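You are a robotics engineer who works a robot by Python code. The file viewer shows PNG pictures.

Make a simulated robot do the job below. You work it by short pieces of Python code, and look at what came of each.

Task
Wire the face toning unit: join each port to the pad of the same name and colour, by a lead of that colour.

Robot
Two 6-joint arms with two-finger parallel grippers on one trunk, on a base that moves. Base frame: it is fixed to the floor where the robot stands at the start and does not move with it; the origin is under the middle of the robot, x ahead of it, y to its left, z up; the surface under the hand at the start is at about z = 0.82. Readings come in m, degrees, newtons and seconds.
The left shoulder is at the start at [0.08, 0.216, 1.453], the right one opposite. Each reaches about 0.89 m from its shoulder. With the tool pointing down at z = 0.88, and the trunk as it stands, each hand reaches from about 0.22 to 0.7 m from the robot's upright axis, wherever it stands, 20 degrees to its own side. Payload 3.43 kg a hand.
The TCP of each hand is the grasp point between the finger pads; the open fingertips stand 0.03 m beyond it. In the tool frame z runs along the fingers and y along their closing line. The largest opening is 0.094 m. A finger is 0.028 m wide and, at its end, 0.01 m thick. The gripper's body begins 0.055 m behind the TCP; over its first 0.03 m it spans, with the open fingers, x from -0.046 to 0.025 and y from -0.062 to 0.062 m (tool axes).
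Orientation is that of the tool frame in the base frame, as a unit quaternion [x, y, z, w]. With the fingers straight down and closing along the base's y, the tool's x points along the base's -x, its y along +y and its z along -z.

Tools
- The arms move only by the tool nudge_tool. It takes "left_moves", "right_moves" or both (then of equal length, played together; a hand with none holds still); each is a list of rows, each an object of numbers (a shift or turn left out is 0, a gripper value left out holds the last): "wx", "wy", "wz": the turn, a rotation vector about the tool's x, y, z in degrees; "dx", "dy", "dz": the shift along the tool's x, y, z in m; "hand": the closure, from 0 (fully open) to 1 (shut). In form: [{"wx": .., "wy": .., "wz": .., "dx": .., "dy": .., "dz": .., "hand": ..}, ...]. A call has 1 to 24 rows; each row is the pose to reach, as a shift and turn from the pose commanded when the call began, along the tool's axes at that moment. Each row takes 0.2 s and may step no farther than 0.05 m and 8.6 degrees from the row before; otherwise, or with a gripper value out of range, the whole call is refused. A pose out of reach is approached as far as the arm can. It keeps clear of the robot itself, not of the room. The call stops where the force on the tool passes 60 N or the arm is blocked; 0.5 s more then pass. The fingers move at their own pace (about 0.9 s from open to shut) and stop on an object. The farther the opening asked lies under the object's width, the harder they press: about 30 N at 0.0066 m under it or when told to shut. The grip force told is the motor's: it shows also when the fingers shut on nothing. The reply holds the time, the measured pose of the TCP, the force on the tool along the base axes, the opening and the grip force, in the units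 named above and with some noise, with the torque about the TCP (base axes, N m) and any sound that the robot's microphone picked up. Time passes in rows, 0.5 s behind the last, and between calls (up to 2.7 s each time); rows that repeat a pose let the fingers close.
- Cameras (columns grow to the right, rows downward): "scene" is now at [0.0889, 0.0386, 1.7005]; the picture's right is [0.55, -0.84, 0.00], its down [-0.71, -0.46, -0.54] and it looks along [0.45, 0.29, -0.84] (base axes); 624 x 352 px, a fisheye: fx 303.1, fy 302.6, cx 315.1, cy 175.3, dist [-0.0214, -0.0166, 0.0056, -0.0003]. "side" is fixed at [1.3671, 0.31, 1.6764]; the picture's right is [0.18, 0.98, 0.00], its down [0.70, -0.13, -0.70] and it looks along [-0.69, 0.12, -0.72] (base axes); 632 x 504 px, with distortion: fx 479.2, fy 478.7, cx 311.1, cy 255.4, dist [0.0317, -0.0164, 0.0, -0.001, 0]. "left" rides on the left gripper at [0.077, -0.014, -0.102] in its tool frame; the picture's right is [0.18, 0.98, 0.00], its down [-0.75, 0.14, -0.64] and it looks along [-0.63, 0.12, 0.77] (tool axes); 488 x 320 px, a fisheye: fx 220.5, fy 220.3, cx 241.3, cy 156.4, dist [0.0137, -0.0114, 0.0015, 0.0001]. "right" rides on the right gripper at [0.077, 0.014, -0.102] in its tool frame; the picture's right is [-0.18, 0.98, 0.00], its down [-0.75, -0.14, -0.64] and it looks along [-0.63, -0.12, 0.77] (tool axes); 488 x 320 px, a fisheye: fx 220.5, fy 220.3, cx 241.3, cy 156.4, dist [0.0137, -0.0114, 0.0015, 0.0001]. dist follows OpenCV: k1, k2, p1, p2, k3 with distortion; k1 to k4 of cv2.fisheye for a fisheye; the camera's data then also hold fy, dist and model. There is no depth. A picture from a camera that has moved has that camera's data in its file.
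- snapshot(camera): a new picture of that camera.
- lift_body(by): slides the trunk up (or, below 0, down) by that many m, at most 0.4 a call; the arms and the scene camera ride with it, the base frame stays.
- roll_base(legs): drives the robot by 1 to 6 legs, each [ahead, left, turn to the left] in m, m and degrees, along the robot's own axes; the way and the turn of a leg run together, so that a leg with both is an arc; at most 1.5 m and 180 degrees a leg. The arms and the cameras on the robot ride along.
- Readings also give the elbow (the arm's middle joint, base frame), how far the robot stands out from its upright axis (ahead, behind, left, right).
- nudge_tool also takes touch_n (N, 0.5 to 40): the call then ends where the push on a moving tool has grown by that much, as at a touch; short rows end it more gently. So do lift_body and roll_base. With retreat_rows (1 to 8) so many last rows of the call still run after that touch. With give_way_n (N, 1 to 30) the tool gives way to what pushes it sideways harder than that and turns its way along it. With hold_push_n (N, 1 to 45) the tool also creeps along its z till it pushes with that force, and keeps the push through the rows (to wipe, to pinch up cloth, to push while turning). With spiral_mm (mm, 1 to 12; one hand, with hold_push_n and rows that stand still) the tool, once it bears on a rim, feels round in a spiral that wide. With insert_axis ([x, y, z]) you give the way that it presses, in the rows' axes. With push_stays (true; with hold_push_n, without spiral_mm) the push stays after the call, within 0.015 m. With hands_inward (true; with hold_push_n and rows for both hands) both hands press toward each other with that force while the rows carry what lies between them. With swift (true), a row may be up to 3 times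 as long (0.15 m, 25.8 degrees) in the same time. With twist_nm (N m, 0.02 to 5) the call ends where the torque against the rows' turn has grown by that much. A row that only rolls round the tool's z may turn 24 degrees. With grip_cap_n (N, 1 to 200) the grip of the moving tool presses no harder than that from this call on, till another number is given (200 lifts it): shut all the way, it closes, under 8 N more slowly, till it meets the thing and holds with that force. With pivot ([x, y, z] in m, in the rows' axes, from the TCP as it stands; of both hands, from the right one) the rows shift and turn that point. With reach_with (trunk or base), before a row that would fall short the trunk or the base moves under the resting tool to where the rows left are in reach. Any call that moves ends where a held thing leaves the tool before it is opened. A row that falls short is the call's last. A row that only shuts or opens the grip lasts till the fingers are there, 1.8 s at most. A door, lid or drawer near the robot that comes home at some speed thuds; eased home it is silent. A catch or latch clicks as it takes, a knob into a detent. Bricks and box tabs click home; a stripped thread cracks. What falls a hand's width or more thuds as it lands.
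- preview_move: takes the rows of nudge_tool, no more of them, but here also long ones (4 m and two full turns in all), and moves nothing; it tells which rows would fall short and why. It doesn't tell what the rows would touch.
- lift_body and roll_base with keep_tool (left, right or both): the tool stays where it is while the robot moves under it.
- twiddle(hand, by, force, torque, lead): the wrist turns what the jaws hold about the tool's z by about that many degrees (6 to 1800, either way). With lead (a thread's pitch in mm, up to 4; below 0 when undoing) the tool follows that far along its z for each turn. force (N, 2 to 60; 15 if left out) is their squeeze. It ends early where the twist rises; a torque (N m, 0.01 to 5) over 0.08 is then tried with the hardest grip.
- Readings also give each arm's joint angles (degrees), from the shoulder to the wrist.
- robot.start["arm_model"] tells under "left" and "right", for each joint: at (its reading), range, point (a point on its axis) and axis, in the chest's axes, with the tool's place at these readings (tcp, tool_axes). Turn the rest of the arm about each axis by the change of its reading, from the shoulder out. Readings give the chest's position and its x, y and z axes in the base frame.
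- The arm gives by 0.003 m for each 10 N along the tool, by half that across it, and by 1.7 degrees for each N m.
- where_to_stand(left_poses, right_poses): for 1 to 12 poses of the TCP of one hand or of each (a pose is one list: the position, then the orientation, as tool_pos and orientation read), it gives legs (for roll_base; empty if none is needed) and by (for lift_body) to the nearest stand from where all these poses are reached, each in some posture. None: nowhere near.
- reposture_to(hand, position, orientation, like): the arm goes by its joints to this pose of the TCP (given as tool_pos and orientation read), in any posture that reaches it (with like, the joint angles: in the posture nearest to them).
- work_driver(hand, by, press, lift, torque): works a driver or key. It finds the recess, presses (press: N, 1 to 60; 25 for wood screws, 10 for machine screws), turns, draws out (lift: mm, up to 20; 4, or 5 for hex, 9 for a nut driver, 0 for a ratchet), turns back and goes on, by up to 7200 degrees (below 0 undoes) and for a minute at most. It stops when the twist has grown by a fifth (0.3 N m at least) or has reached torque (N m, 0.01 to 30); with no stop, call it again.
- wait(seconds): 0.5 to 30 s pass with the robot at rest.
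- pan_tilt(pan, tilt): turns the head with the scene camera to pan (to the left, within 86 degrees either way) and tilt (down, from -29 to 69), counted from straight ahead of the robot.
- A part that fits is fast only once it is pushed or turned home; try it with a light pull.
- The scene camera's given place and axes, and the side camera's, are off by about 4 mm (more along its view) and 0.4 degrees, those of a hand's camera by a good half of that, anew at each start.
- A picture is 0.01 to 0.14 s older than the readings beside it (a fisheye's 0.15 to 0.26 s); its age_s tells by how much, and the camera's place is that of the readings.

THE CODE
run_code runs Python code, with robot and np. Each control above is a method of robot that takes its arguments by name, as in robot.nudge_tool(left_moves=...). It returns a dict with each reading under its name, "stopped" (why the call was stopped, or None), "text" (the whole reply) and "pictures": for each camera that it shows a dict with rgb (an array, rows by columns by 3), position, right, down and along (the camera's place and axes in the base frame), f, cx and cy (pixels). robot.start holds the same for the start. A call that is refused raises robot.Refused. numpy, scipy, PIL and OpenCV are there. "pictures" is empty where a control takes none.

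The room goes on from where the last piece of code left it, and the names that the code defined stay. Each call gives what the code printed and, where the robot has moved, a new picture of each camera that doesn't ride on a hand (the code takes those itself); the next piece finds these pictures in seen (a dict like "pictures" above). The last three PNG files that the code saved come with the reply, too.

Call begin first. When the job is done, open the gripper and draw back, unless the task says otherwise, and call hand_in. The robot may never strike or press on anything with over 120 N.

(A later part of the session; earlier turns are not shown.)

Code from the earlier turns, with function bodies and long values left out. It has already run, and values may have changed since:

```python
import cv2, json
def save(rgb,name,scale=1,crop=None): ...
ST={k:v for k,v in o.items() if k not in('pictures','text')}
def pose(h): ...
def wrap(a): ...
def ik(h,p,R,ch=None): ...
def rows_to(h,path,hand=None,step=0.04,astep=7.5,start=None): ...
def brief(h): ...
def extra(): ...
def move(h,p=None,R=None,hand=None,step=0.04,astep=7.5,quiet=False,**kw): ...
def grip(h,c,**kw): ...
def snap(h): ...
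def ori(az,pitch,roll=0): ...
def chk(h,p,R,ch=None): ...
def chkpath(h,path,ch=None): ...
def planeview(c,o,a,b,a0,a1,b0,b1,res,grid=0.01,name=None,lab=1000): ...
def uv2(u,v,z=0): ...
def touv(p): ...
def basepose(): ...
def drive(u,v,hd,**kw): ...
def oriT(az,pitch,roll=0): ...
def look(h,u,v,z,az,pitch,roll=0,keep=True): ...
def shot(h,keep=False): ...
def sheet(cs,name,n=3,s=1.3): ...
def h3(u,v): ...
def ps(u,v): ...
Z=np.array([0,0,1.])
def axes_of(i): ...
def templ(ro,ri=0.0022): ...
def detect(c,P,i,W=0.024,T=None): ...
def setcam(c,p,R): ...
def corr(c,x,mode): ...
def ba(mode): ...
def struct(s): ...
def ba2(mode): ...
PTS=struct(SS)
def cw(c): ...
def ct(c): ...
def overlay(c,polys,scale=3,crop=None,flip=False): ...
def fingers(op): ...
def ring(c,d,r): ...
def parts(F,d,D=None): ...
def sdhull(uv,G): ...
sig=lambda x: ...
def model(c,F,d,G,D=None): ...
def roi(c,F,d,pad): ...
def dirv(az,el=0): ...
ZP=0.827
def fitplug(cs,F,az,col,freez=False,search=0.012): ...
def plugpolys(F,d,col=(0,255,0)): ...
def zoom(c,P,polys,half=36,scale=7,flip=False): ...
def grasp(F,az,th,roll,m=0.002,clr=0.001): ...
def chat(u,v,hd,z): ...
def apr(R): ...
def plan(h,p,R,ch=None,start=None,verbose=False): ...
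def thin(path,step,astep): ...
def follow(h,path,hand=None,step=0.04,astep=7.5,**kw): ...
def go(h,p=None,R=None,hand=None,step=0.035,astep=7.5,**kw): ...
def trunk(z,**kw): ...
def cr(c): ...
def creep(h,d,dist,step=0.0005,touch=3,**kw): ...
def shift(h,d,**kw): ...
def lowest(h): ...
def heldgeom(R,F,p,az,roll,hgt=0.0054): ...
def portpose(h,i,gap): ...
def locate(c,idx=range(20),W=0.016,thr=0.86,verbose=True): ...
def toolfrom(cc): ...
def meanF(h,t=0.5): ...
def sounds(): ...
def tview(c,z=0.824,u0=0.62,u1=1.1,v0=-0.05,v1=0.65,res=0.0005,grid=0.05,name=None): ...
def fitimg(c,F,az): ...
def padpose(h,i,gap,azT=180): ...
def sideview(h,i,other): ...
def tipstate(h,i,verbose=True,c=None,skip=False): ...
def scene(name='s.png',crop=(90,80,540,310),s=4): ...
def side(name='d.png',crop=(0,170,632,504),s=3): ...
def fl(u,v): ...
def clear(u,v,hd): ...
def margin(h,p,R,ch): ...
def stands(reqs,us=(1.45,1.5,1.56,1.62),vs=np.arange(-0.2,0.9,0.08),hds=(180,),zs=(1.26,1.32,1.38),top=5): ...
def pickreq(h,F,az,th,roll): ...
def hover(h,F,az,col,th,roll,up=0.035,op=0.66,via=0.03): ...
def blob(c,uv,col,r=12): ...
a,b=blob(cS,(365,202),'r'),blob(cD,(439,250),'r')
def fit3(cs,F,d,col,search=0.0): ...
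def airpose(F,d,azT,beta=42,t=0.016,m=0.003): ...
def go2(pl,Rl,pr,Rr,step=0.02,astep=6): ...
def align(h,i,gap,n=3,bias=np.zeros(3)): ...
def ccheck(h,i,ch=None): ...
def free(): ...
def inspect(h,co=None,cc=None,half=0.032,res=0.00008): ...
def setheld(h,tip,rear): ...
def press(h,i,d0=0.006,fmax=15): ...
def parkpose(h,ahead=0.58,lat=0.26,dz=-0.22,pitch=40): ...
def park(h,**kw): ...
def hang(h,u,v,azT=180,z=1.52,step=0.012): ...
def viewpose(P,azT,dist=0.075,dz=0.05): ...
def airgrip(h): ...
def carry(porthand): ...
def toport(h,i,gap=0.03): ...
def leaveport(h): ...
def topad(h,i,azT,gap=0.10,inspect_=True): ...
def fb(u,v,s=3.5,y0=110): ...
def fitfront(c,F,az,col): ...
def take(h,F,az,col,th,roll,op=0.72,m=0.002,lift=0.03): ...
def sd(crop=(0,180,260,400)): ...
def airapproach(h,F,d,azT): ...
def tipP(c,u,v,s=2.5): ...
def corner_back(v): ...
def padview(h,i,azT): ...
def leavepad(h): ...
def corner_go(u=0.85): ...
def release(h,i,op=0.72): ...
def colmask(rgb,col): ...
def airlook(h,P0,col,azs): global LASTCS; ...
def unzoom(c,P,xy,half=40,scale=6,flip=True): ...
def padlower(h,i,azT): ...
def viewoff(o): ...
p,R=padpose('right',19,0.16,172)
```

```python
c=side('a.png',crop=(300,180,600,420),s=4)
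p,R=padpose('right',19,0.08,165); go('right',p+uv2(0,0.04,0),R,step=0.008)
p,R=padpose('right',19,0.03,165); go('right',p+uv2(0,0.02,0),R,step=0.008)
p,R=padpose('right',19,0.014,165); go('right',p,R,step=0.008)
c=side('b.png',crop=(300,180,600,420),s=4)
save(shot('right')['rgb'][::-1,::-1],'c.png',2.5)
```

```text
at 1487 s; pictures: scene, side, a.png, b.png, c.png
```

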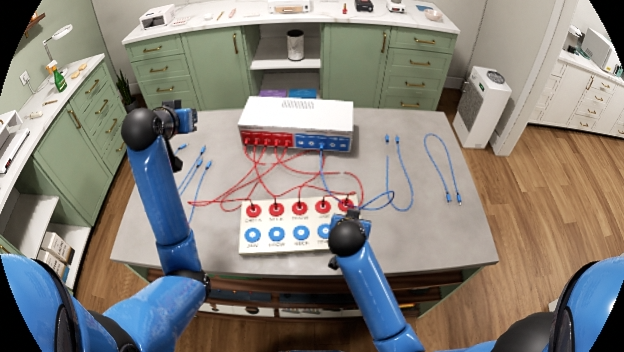

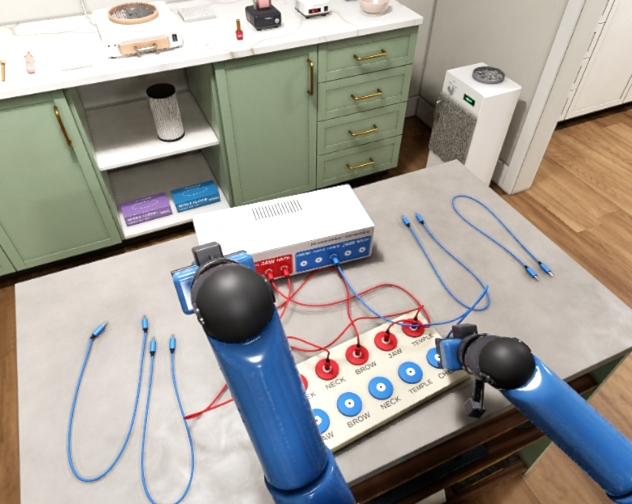

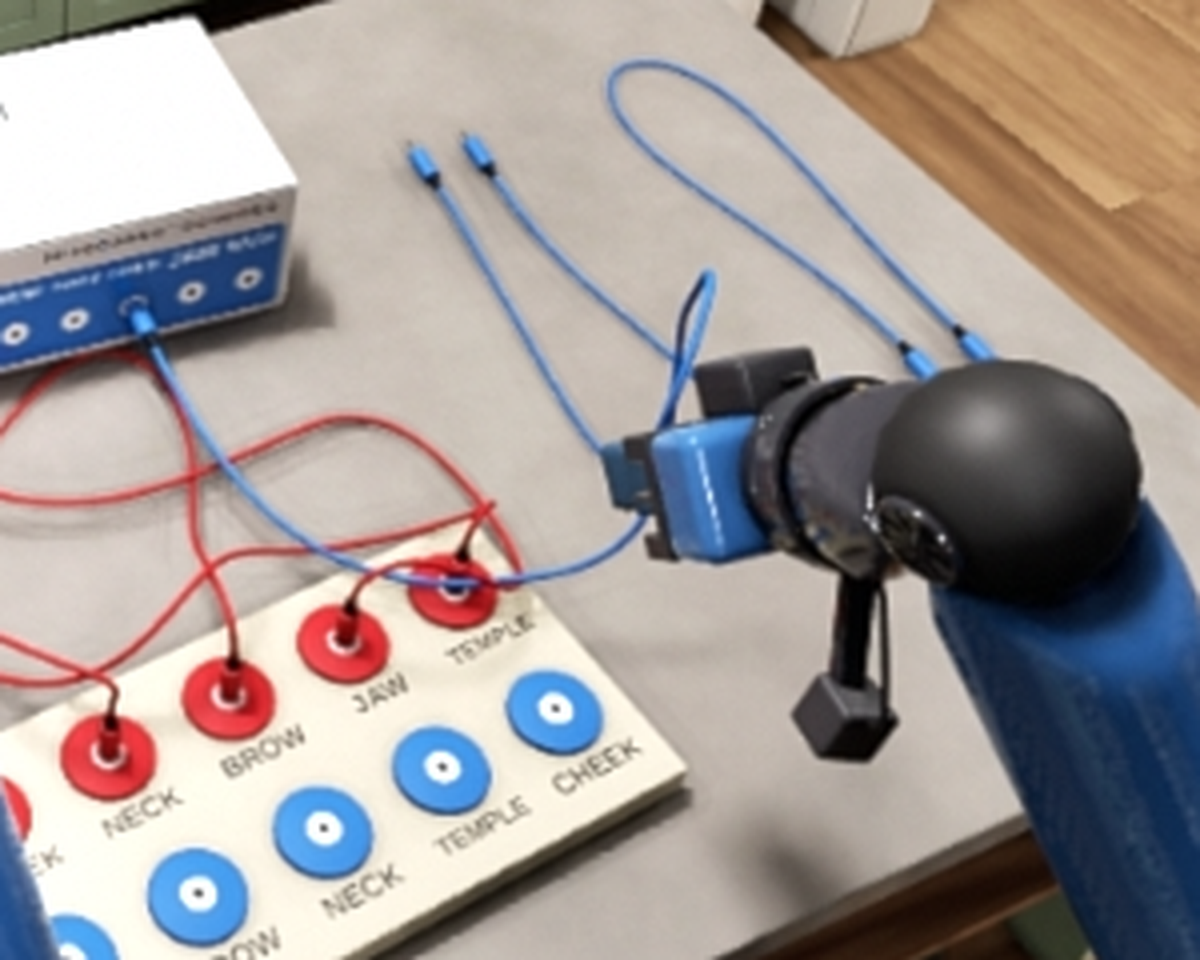

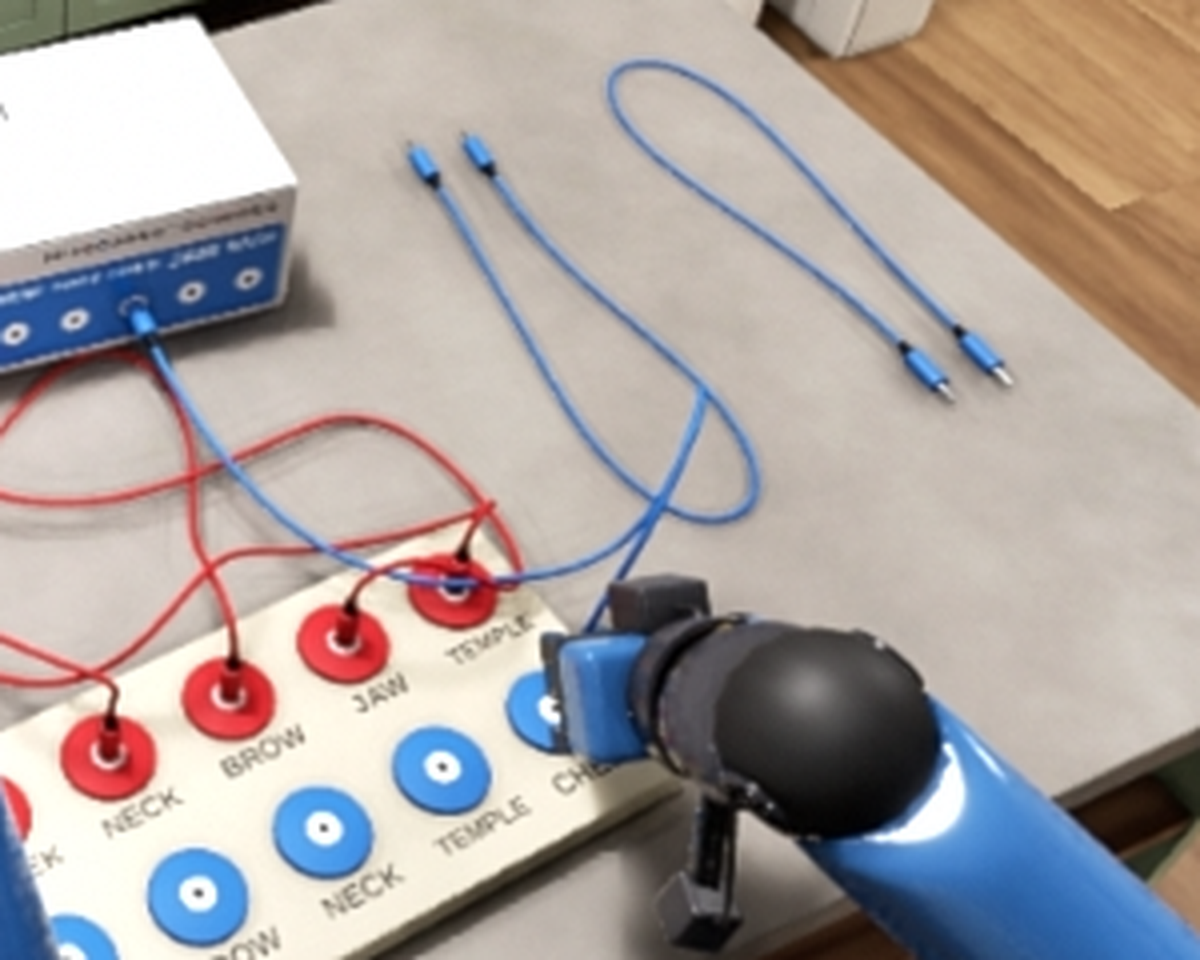

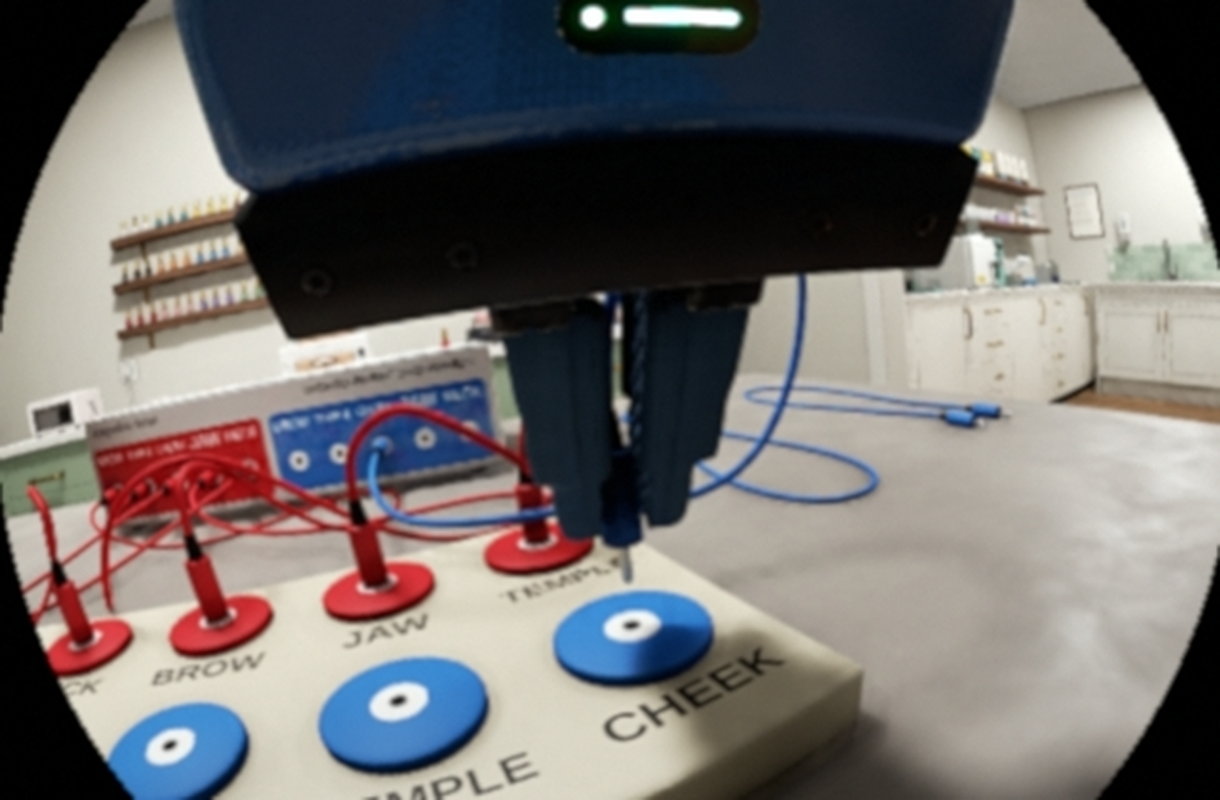

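```python
align('right',19,0.005,3)
im,cc,_=sideview('right',19,None); save(im,'a.png',0.8)
ok=press('right',19)
im,cc,_=sideview('right',19,None); save(im,'b.png',0.8)
```

```text
sockets [17, 18, 19] shift mm [ 0.2  0.4 -0.3] rms px 0.04
gap 15.5 lateral [-0.4  0.7  0. ] tilt 0.4
sockets [17, 18, 19] shift mm [-0.9  0.3 -0.5] rms px 0.08
gap 4.5 lateral [ 0.8 -0.8  0. ] tilt 0.4
sockets [17, 18, 19] shift mm [-0.4 -0.1 -0.5] rms px 0.07
gap 5.5 lateral [0.1 0.3 0. ] tilt 0.4
sockets [17, 18, 19] shift mm [-0.5  0.1 -0.2] rms px 0.07
gap 4.7 lateral [-0.1  0.2  0. ] tilt 0.4
  enter gap -3.8 Fn 3.0 side [-2.6  0.1  0. ]  []
  push gap -8.5 Fn 8.2 side [-2.1  0.6  0. ]  []
  push gap -13.2 Fn 3.8 side [0.2 2.3 0. ] touch ['heard: snap']
  ease gap -13.3 Fn -0.1 side [0.6 2.5 0. ]  []
  ease gap -13.3 Fn -3.5 side [0.2 2.8 0. ]  []
HOLDS
sockets [17, 18] shift mm [-0.2  0.1 -0.7] rms px 0.05
gap -13.2 lateral [-1.1 -0.   0. ] tilt 0.5
at 1514 s; pictures: scene, side, a.png, b.png
```

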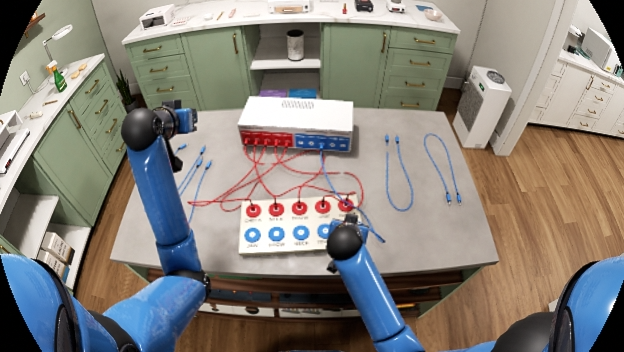

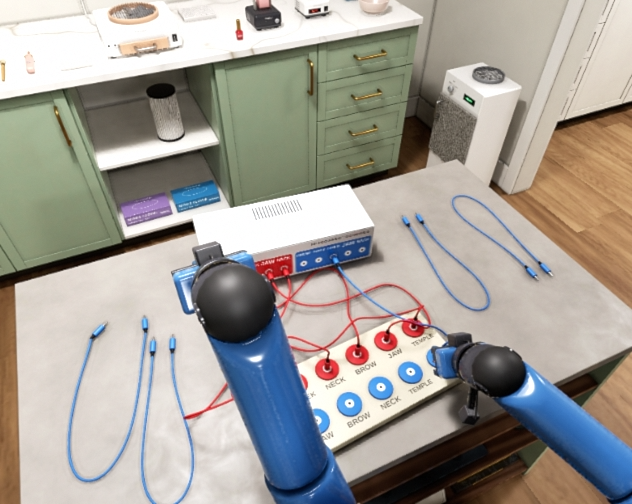

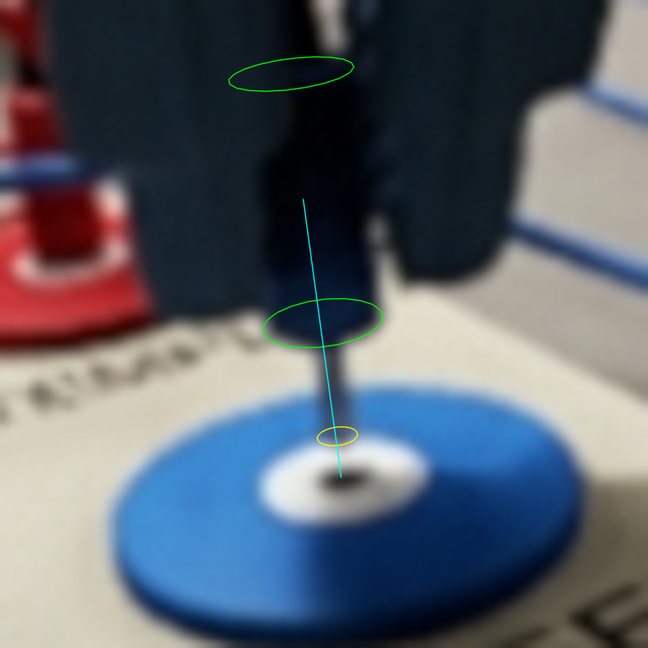

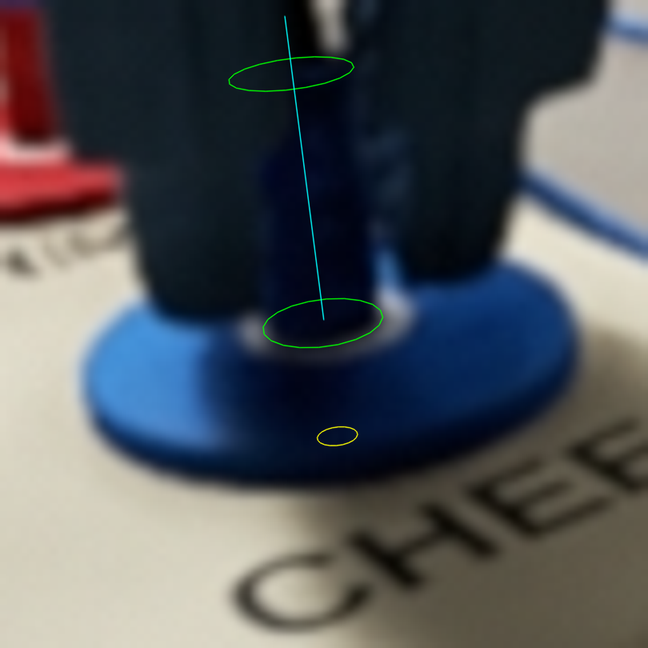

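```python
save(release('right',19),'a.png',0.8)
c=scene('b.png',s=6,crop=(250,150,450,290))
save(shot('right')['rgb'][::-1,::-1],'c.png',2.5)
```

```text
released 19 []
at 1518 s; pictures: scene, side, a.png, b.png, c.png
```

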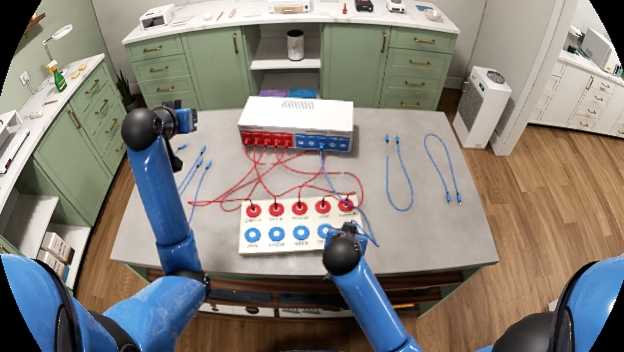

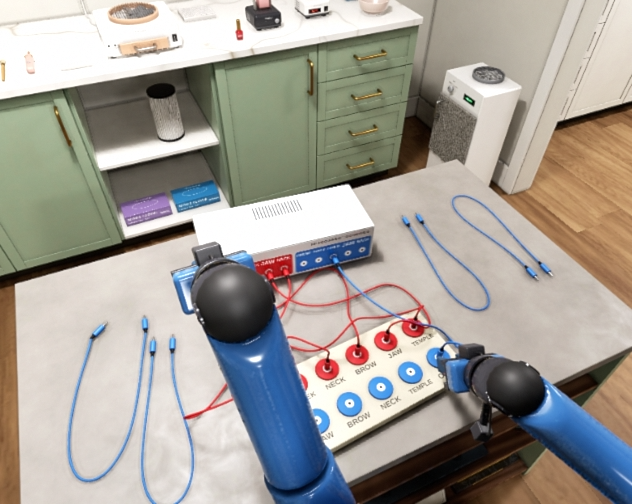

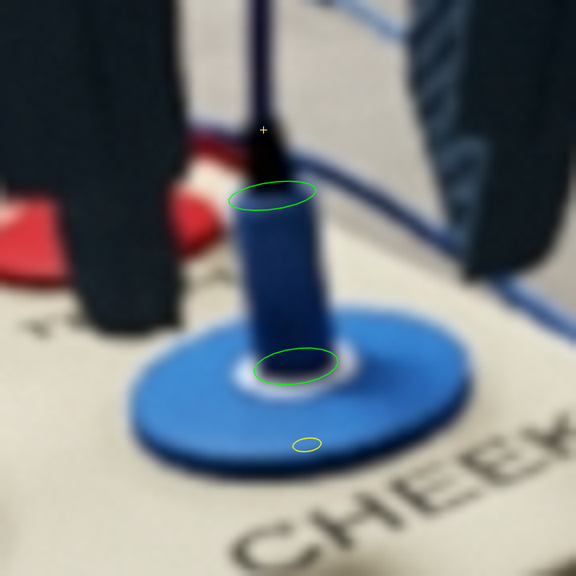

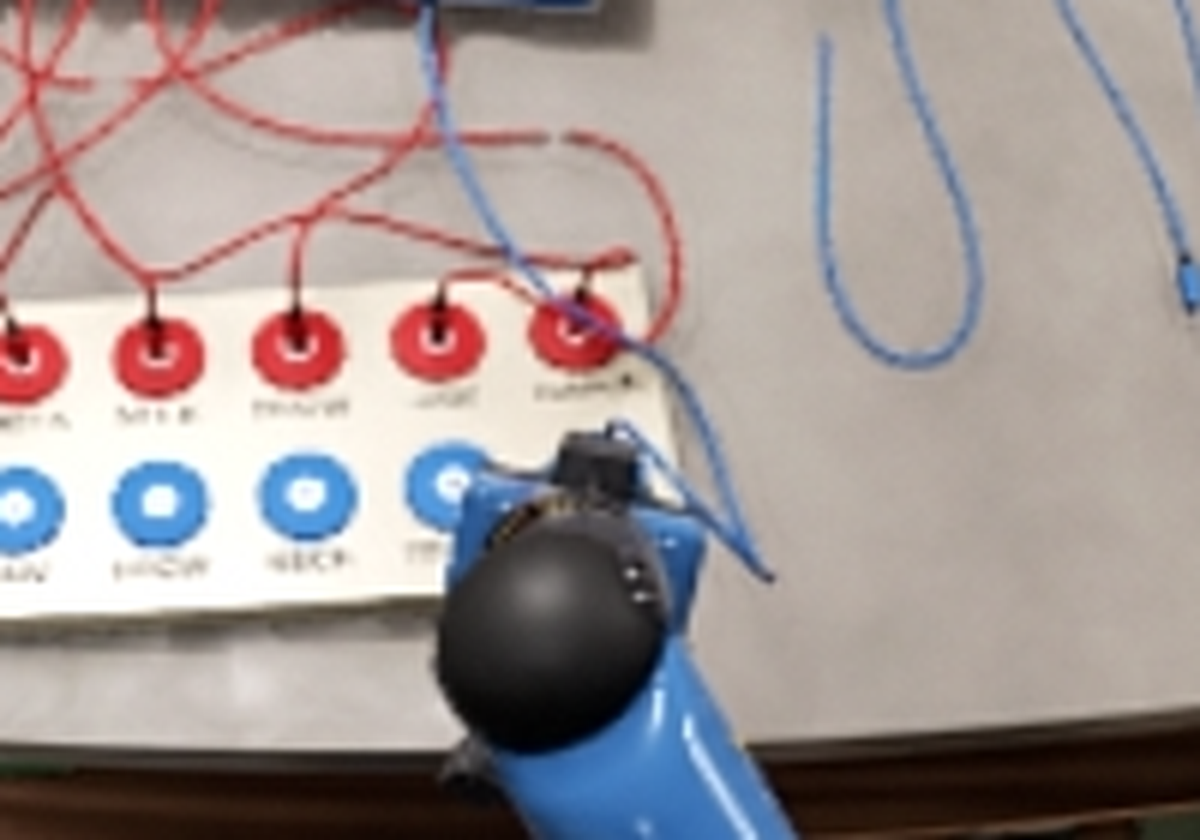

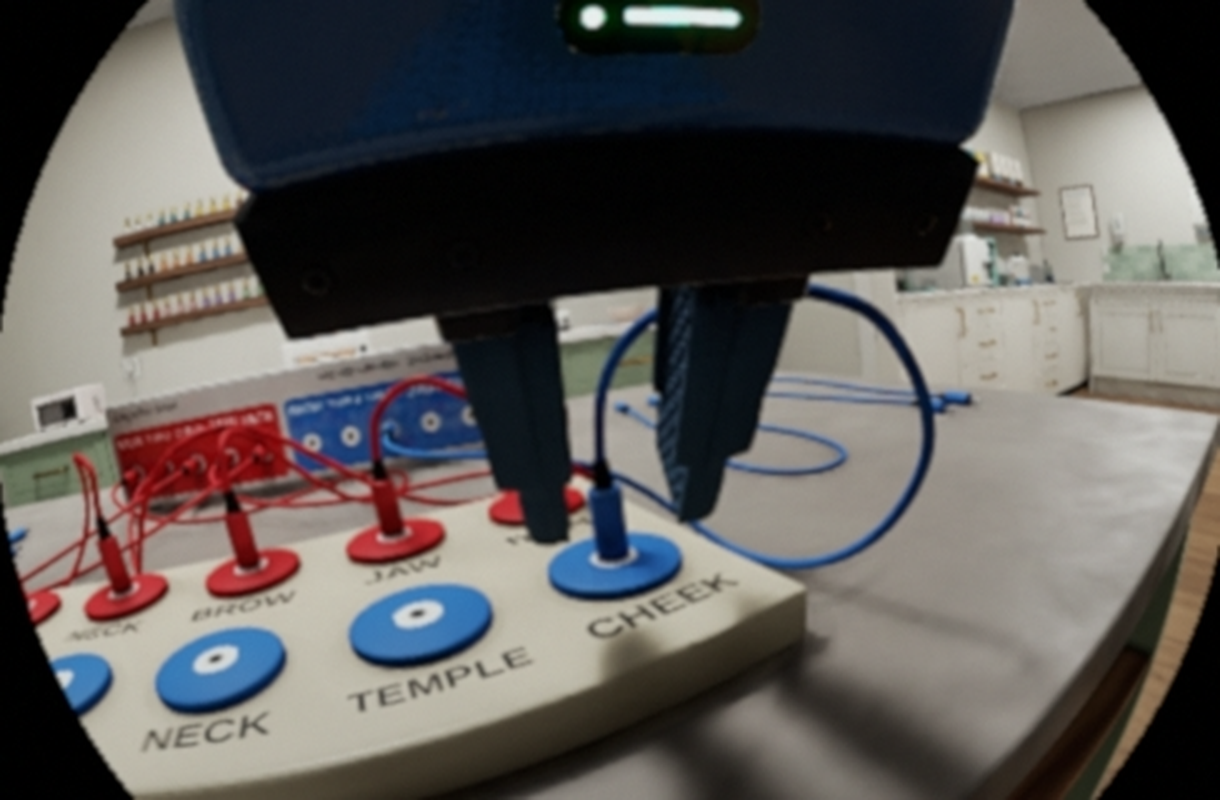

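```python
shift('right',uv2(0.035,-0.025,0.008),step=0.012)
shift('right',uv2(0.0,0.0,0.08),step=0.015)
go('right',pose('right')[0]+Z*0.07,oriT(175,38))
trunk(1.42)
park('right',ahead=0.6,lat=0.33,dz=-0.2,pitch=35); park('left',ahead=0.6,lat=0.33,dz=-0.2,pitch=35)
drive(1.46,0.03,180)
c=scene()
save(tview(cr(c) if False else c,ZP,0.6,1.15,-0.35,0.05,0.0005,0.05),'a.png')
```

```text
>> stops so far: 1
base [   1.46     0.027 -179.932] odo [1.4149, 0.3678, -166.4] chest [1.4124, 0.3691, 1.4197] stop None
at 1529 s; pictures: scene, side, s.png, a.png
```

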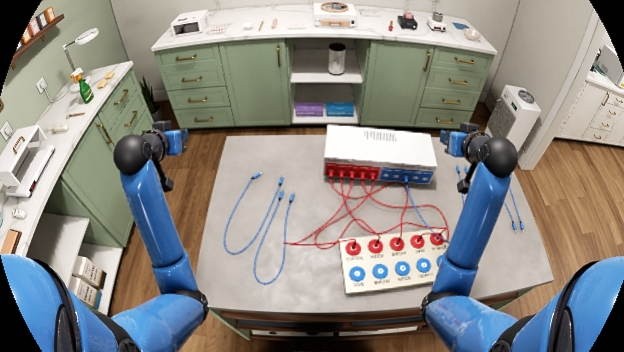

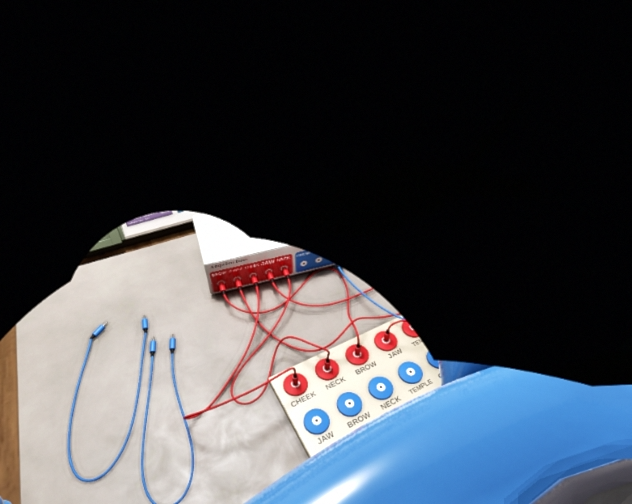

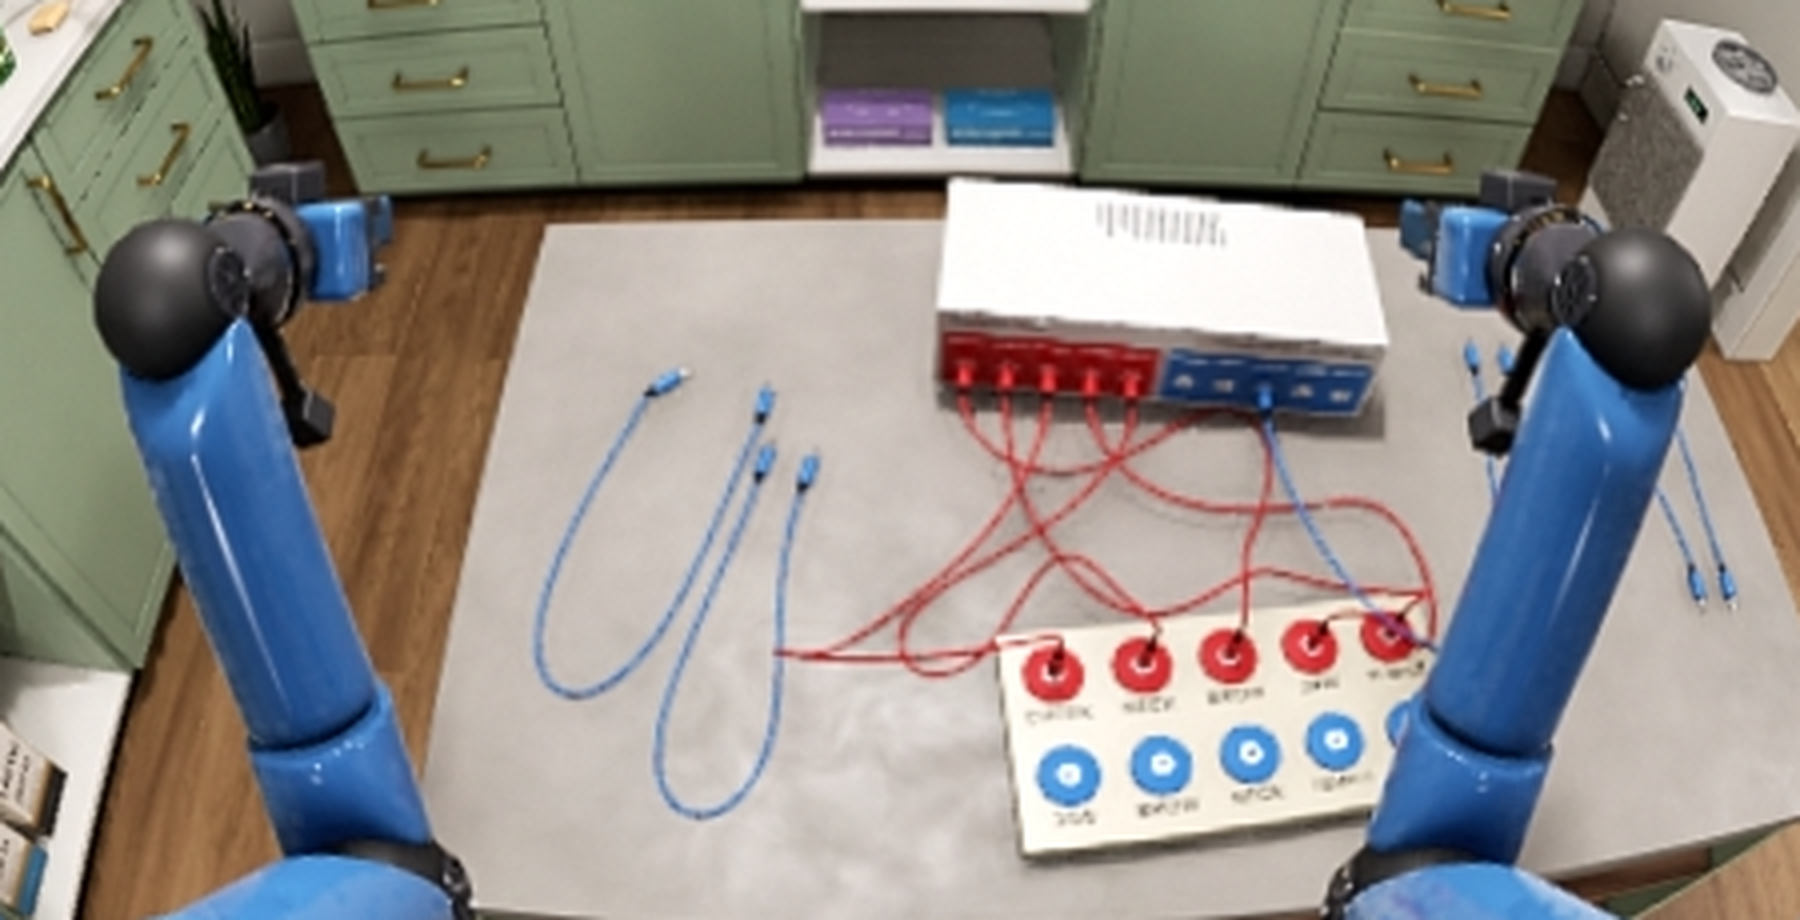

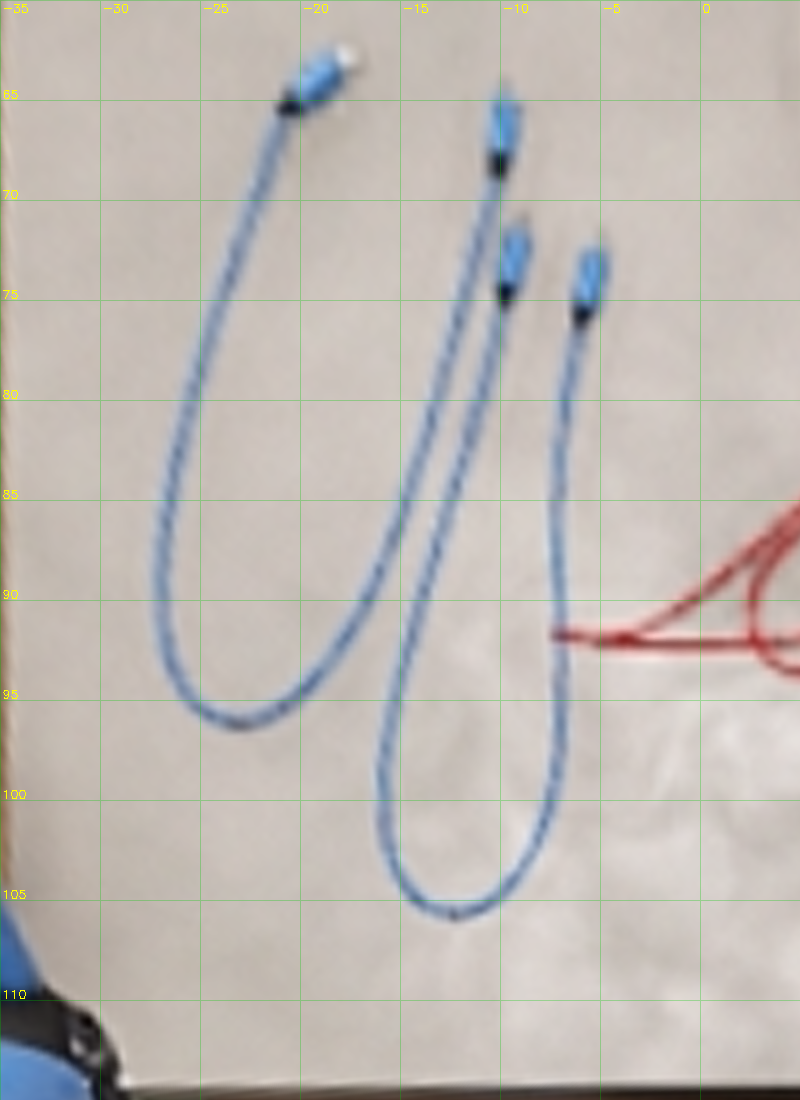

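```python
F=uv2(0.667,-0.094,ZP); az=172+13.6
o=stands(pickreq('left',F,az,70,0),us=(1.44,),vs=np.arange(-0.1,0.25,0.05),zs=(1.18,1.2,1.23,1.26,1.3))
b=o[0]; print(chk('left',*grasp(F,az,70,0)[:2],chat(*b[1:])))
```

```text
[]
Traceback (most recent call last):
  File "code142", line 3, in <module>
    b=o[0]; print(chk('left',*grasp(F,az,70,0)[:2],chat(*b[1:])))
      ~^^^
IndexError: list index out of range
at 1529 s; pictures: none, as the robot has not moved
```

```python
print(clear(1.44,0,180),clear(1.45,0,180))
for v in (0.03,0.1,0.16):
    for z in (1.2,1.23,1.26):
        print(v,z,[chk(*r,chat(1.445,v,180,z)) for r in pickreq('left',F,az,70,0)])
```

```text
0.032999999999999724 0.042999999999999955
0.03 1.2 [(np.float64(27.3), array([ -7.,  48.,   0.,  59.,   0., -88.,  -1.])), (np.float64(16.9), array([ -7.,  53.,   0.,  65.,   0., -98.,  -1.]))]
0.03 1.23 [(np.float64(31.8), array([ -7.,  47.,   0.,  56.,   0., -83.,  -1.])), (np.float64(20.6), array([ -7.,  51.,   0.,  64.,   0., -94.,  -1.]))]
0.03 1.26 [(np.float64(36.7), array([ -7.,  47.,   0.,  52.,   0., -78.,  -1.])), (np.float64(24.5), array([ -7.,  49.,   0.,  61.,   0., -90.,  -1.]))]
0.1 1.2 [(np.float64(26.2), array([ -1.,  47.,   0.,  61.,   2., -89.,  -7.])), (np.float64(15.8), array([ -1.,  52.,   0.,  67.,   2., -99.,  -6.]))]
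0.1 1.23 [(np.float64(30.7), array([ -1.,  46.,   0.,  58.,   2., -84.,  -7.])), (np.float64(19.5), array([ -1.,  50.,   0.,  65.,   2., -96.,  -7.]))]
0.1 1.26 [(np.float64(35.5), array([ -1.,  45.,   0.,  54.,   3., -79.,  -7.])), (np.float64(23.4), array([ -1.,  48.,   0.,  63.,   2., -92.,  -7.]))]
0.16 1.2 [(np.float64(26.3), array([  5.,  48.,   0.,  61.,   4., -89., -12.])), (np.float64(15.9), array([  5.,  52.,   0.,  66.,   4., -99., -11.]))]
0.16 1.23 [(np.float64(30.8), array([  5.,  47.,   0.,  57.,   4., -84., -13.])), (np.float64(19.6), array([  5.,  50.,   0.,  65.,   4., -95., -12.]))]
0.16 1.26 [(np.float64(35.6), array([  5.,  46.,   0.,  53.,   4., -79., -13.])), (np.float64(23.5), array([  5.,  49.,   0.,  62.,   4., -91., -12.]))]
at 1529 s; pictures: none, as the robot has not moved
```

```python
drive(1.445,0.03,180); trunk(1.26)
F,az,c=hover('left',F,az,'b',70,0,via=0.03)
save(np.hstack([fitimg(c,F,az),cv2.resize(c['rgb'][::-1,::-1],(976,640))]),'a.png'); print(touv(F))
```

```text
>> stops so far: 1
base [   1.443    0.031 -179.961] odo [1.3993, 0.3722, -166.3] chest [1.3956, 0.3692, 1.4191] stop None
plug [0.6766 0.066  0.827 ] az 186.4 err 0.14
[ 0.6732 -0.0949  0.827 ]
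at 1538 s; pictures: scene, side, a.png
```

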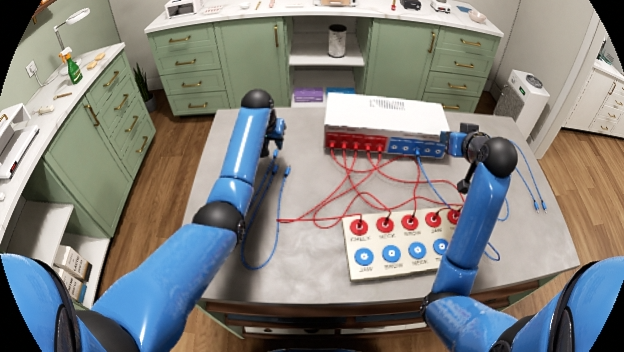

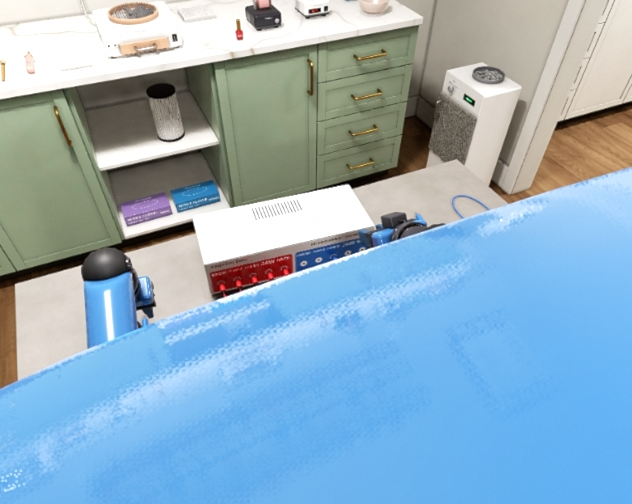

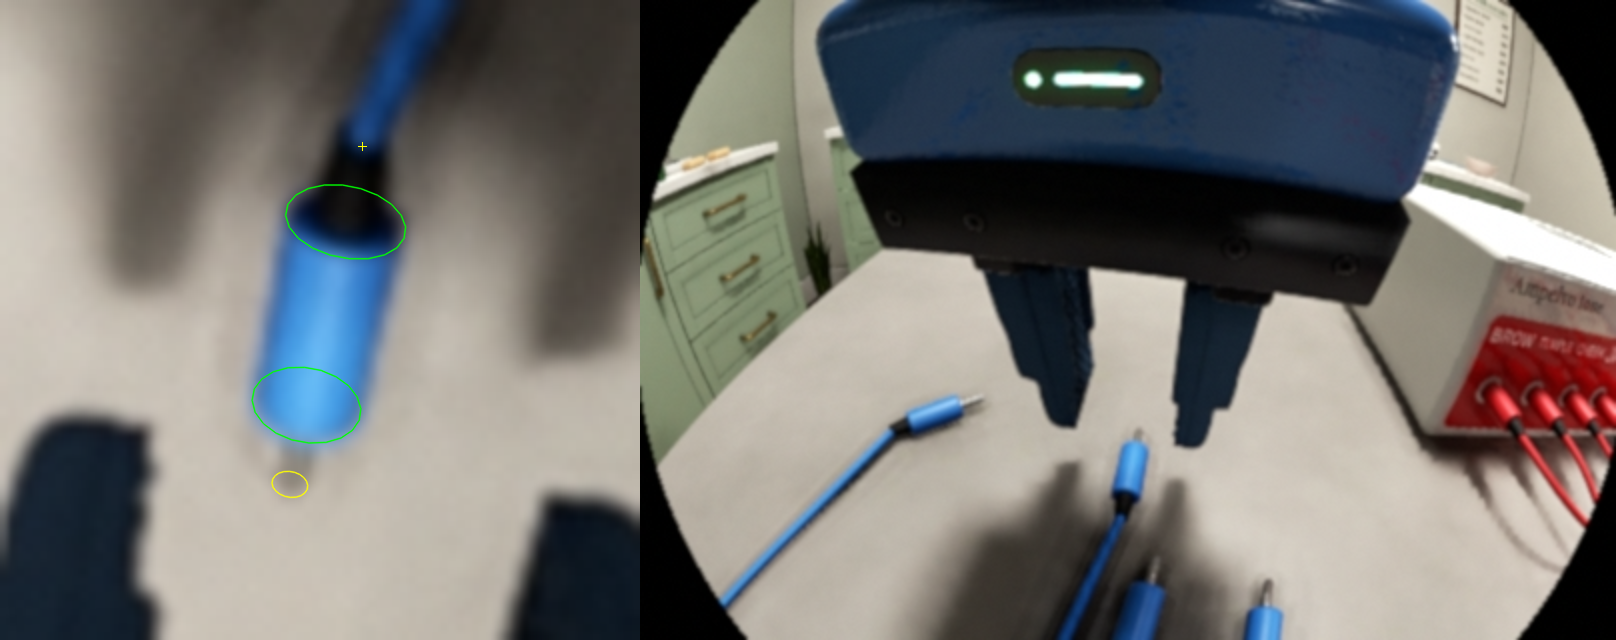

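```python
save(take('left',F,az,'b',70,0,m=0.002),'a.png')
assert 0.0095<ST['left_opening']<0.0125
go('left',uv2(0.75,-0.15,1.0),oriT(176,50),step=0.012)
trunk(1.45)
go('left',uv2(0.82,-0.21,1.28),oriT(180,10),step=0.012)
go('left',uv2(0.84,-0.21,1.45),oriT(180,-20),step=0.012)
c=scene('b.png',s=3)
go('left',*hang('left',0.85,-0.21,180,1.59),step=0.012)
c=scene('c.png',s=3,crop=(90,40,540,310)); brief('left')
```

```text
touch at 0.8206 stopped [-0.9, -0.4, 1.1]
  >> left_mean force: [0.11, 0.23, -0.15] | right_mean force: [0.13, 0.01, 0.01] | left joints allow a turn about the tool's z of: [170.0, -170.0] | stops so far: 1
left t 1545.7 pos [0.6987, 0.0662, 0.8533] F [-0.2, 0.3, -0.2] open 0.0104 grip 29.9 q [-7.3, 46.1, 0.0, 52.3, 0.0, -78.4, 0.2] stop: None
held (array([-0.0158,  0.    ,  0.0352]), array([-0.9392,  0.    ,  0.3433])) daz -0.7 err 0.16 front 0.8 moved [-4.5 -0.3 -1.5]
left t 1566.0 pos [0.905, 0.0023, 1.5764] F [-1.0, -0.1, 1.4] open 0.0104 grip 29.8 q [4.8, 39.0, 0.0, 140.7, 4.8, -69.7, 0.1] stop: None
at 1566 s; pictures: scene, side, a.png, b.png, c.png
```

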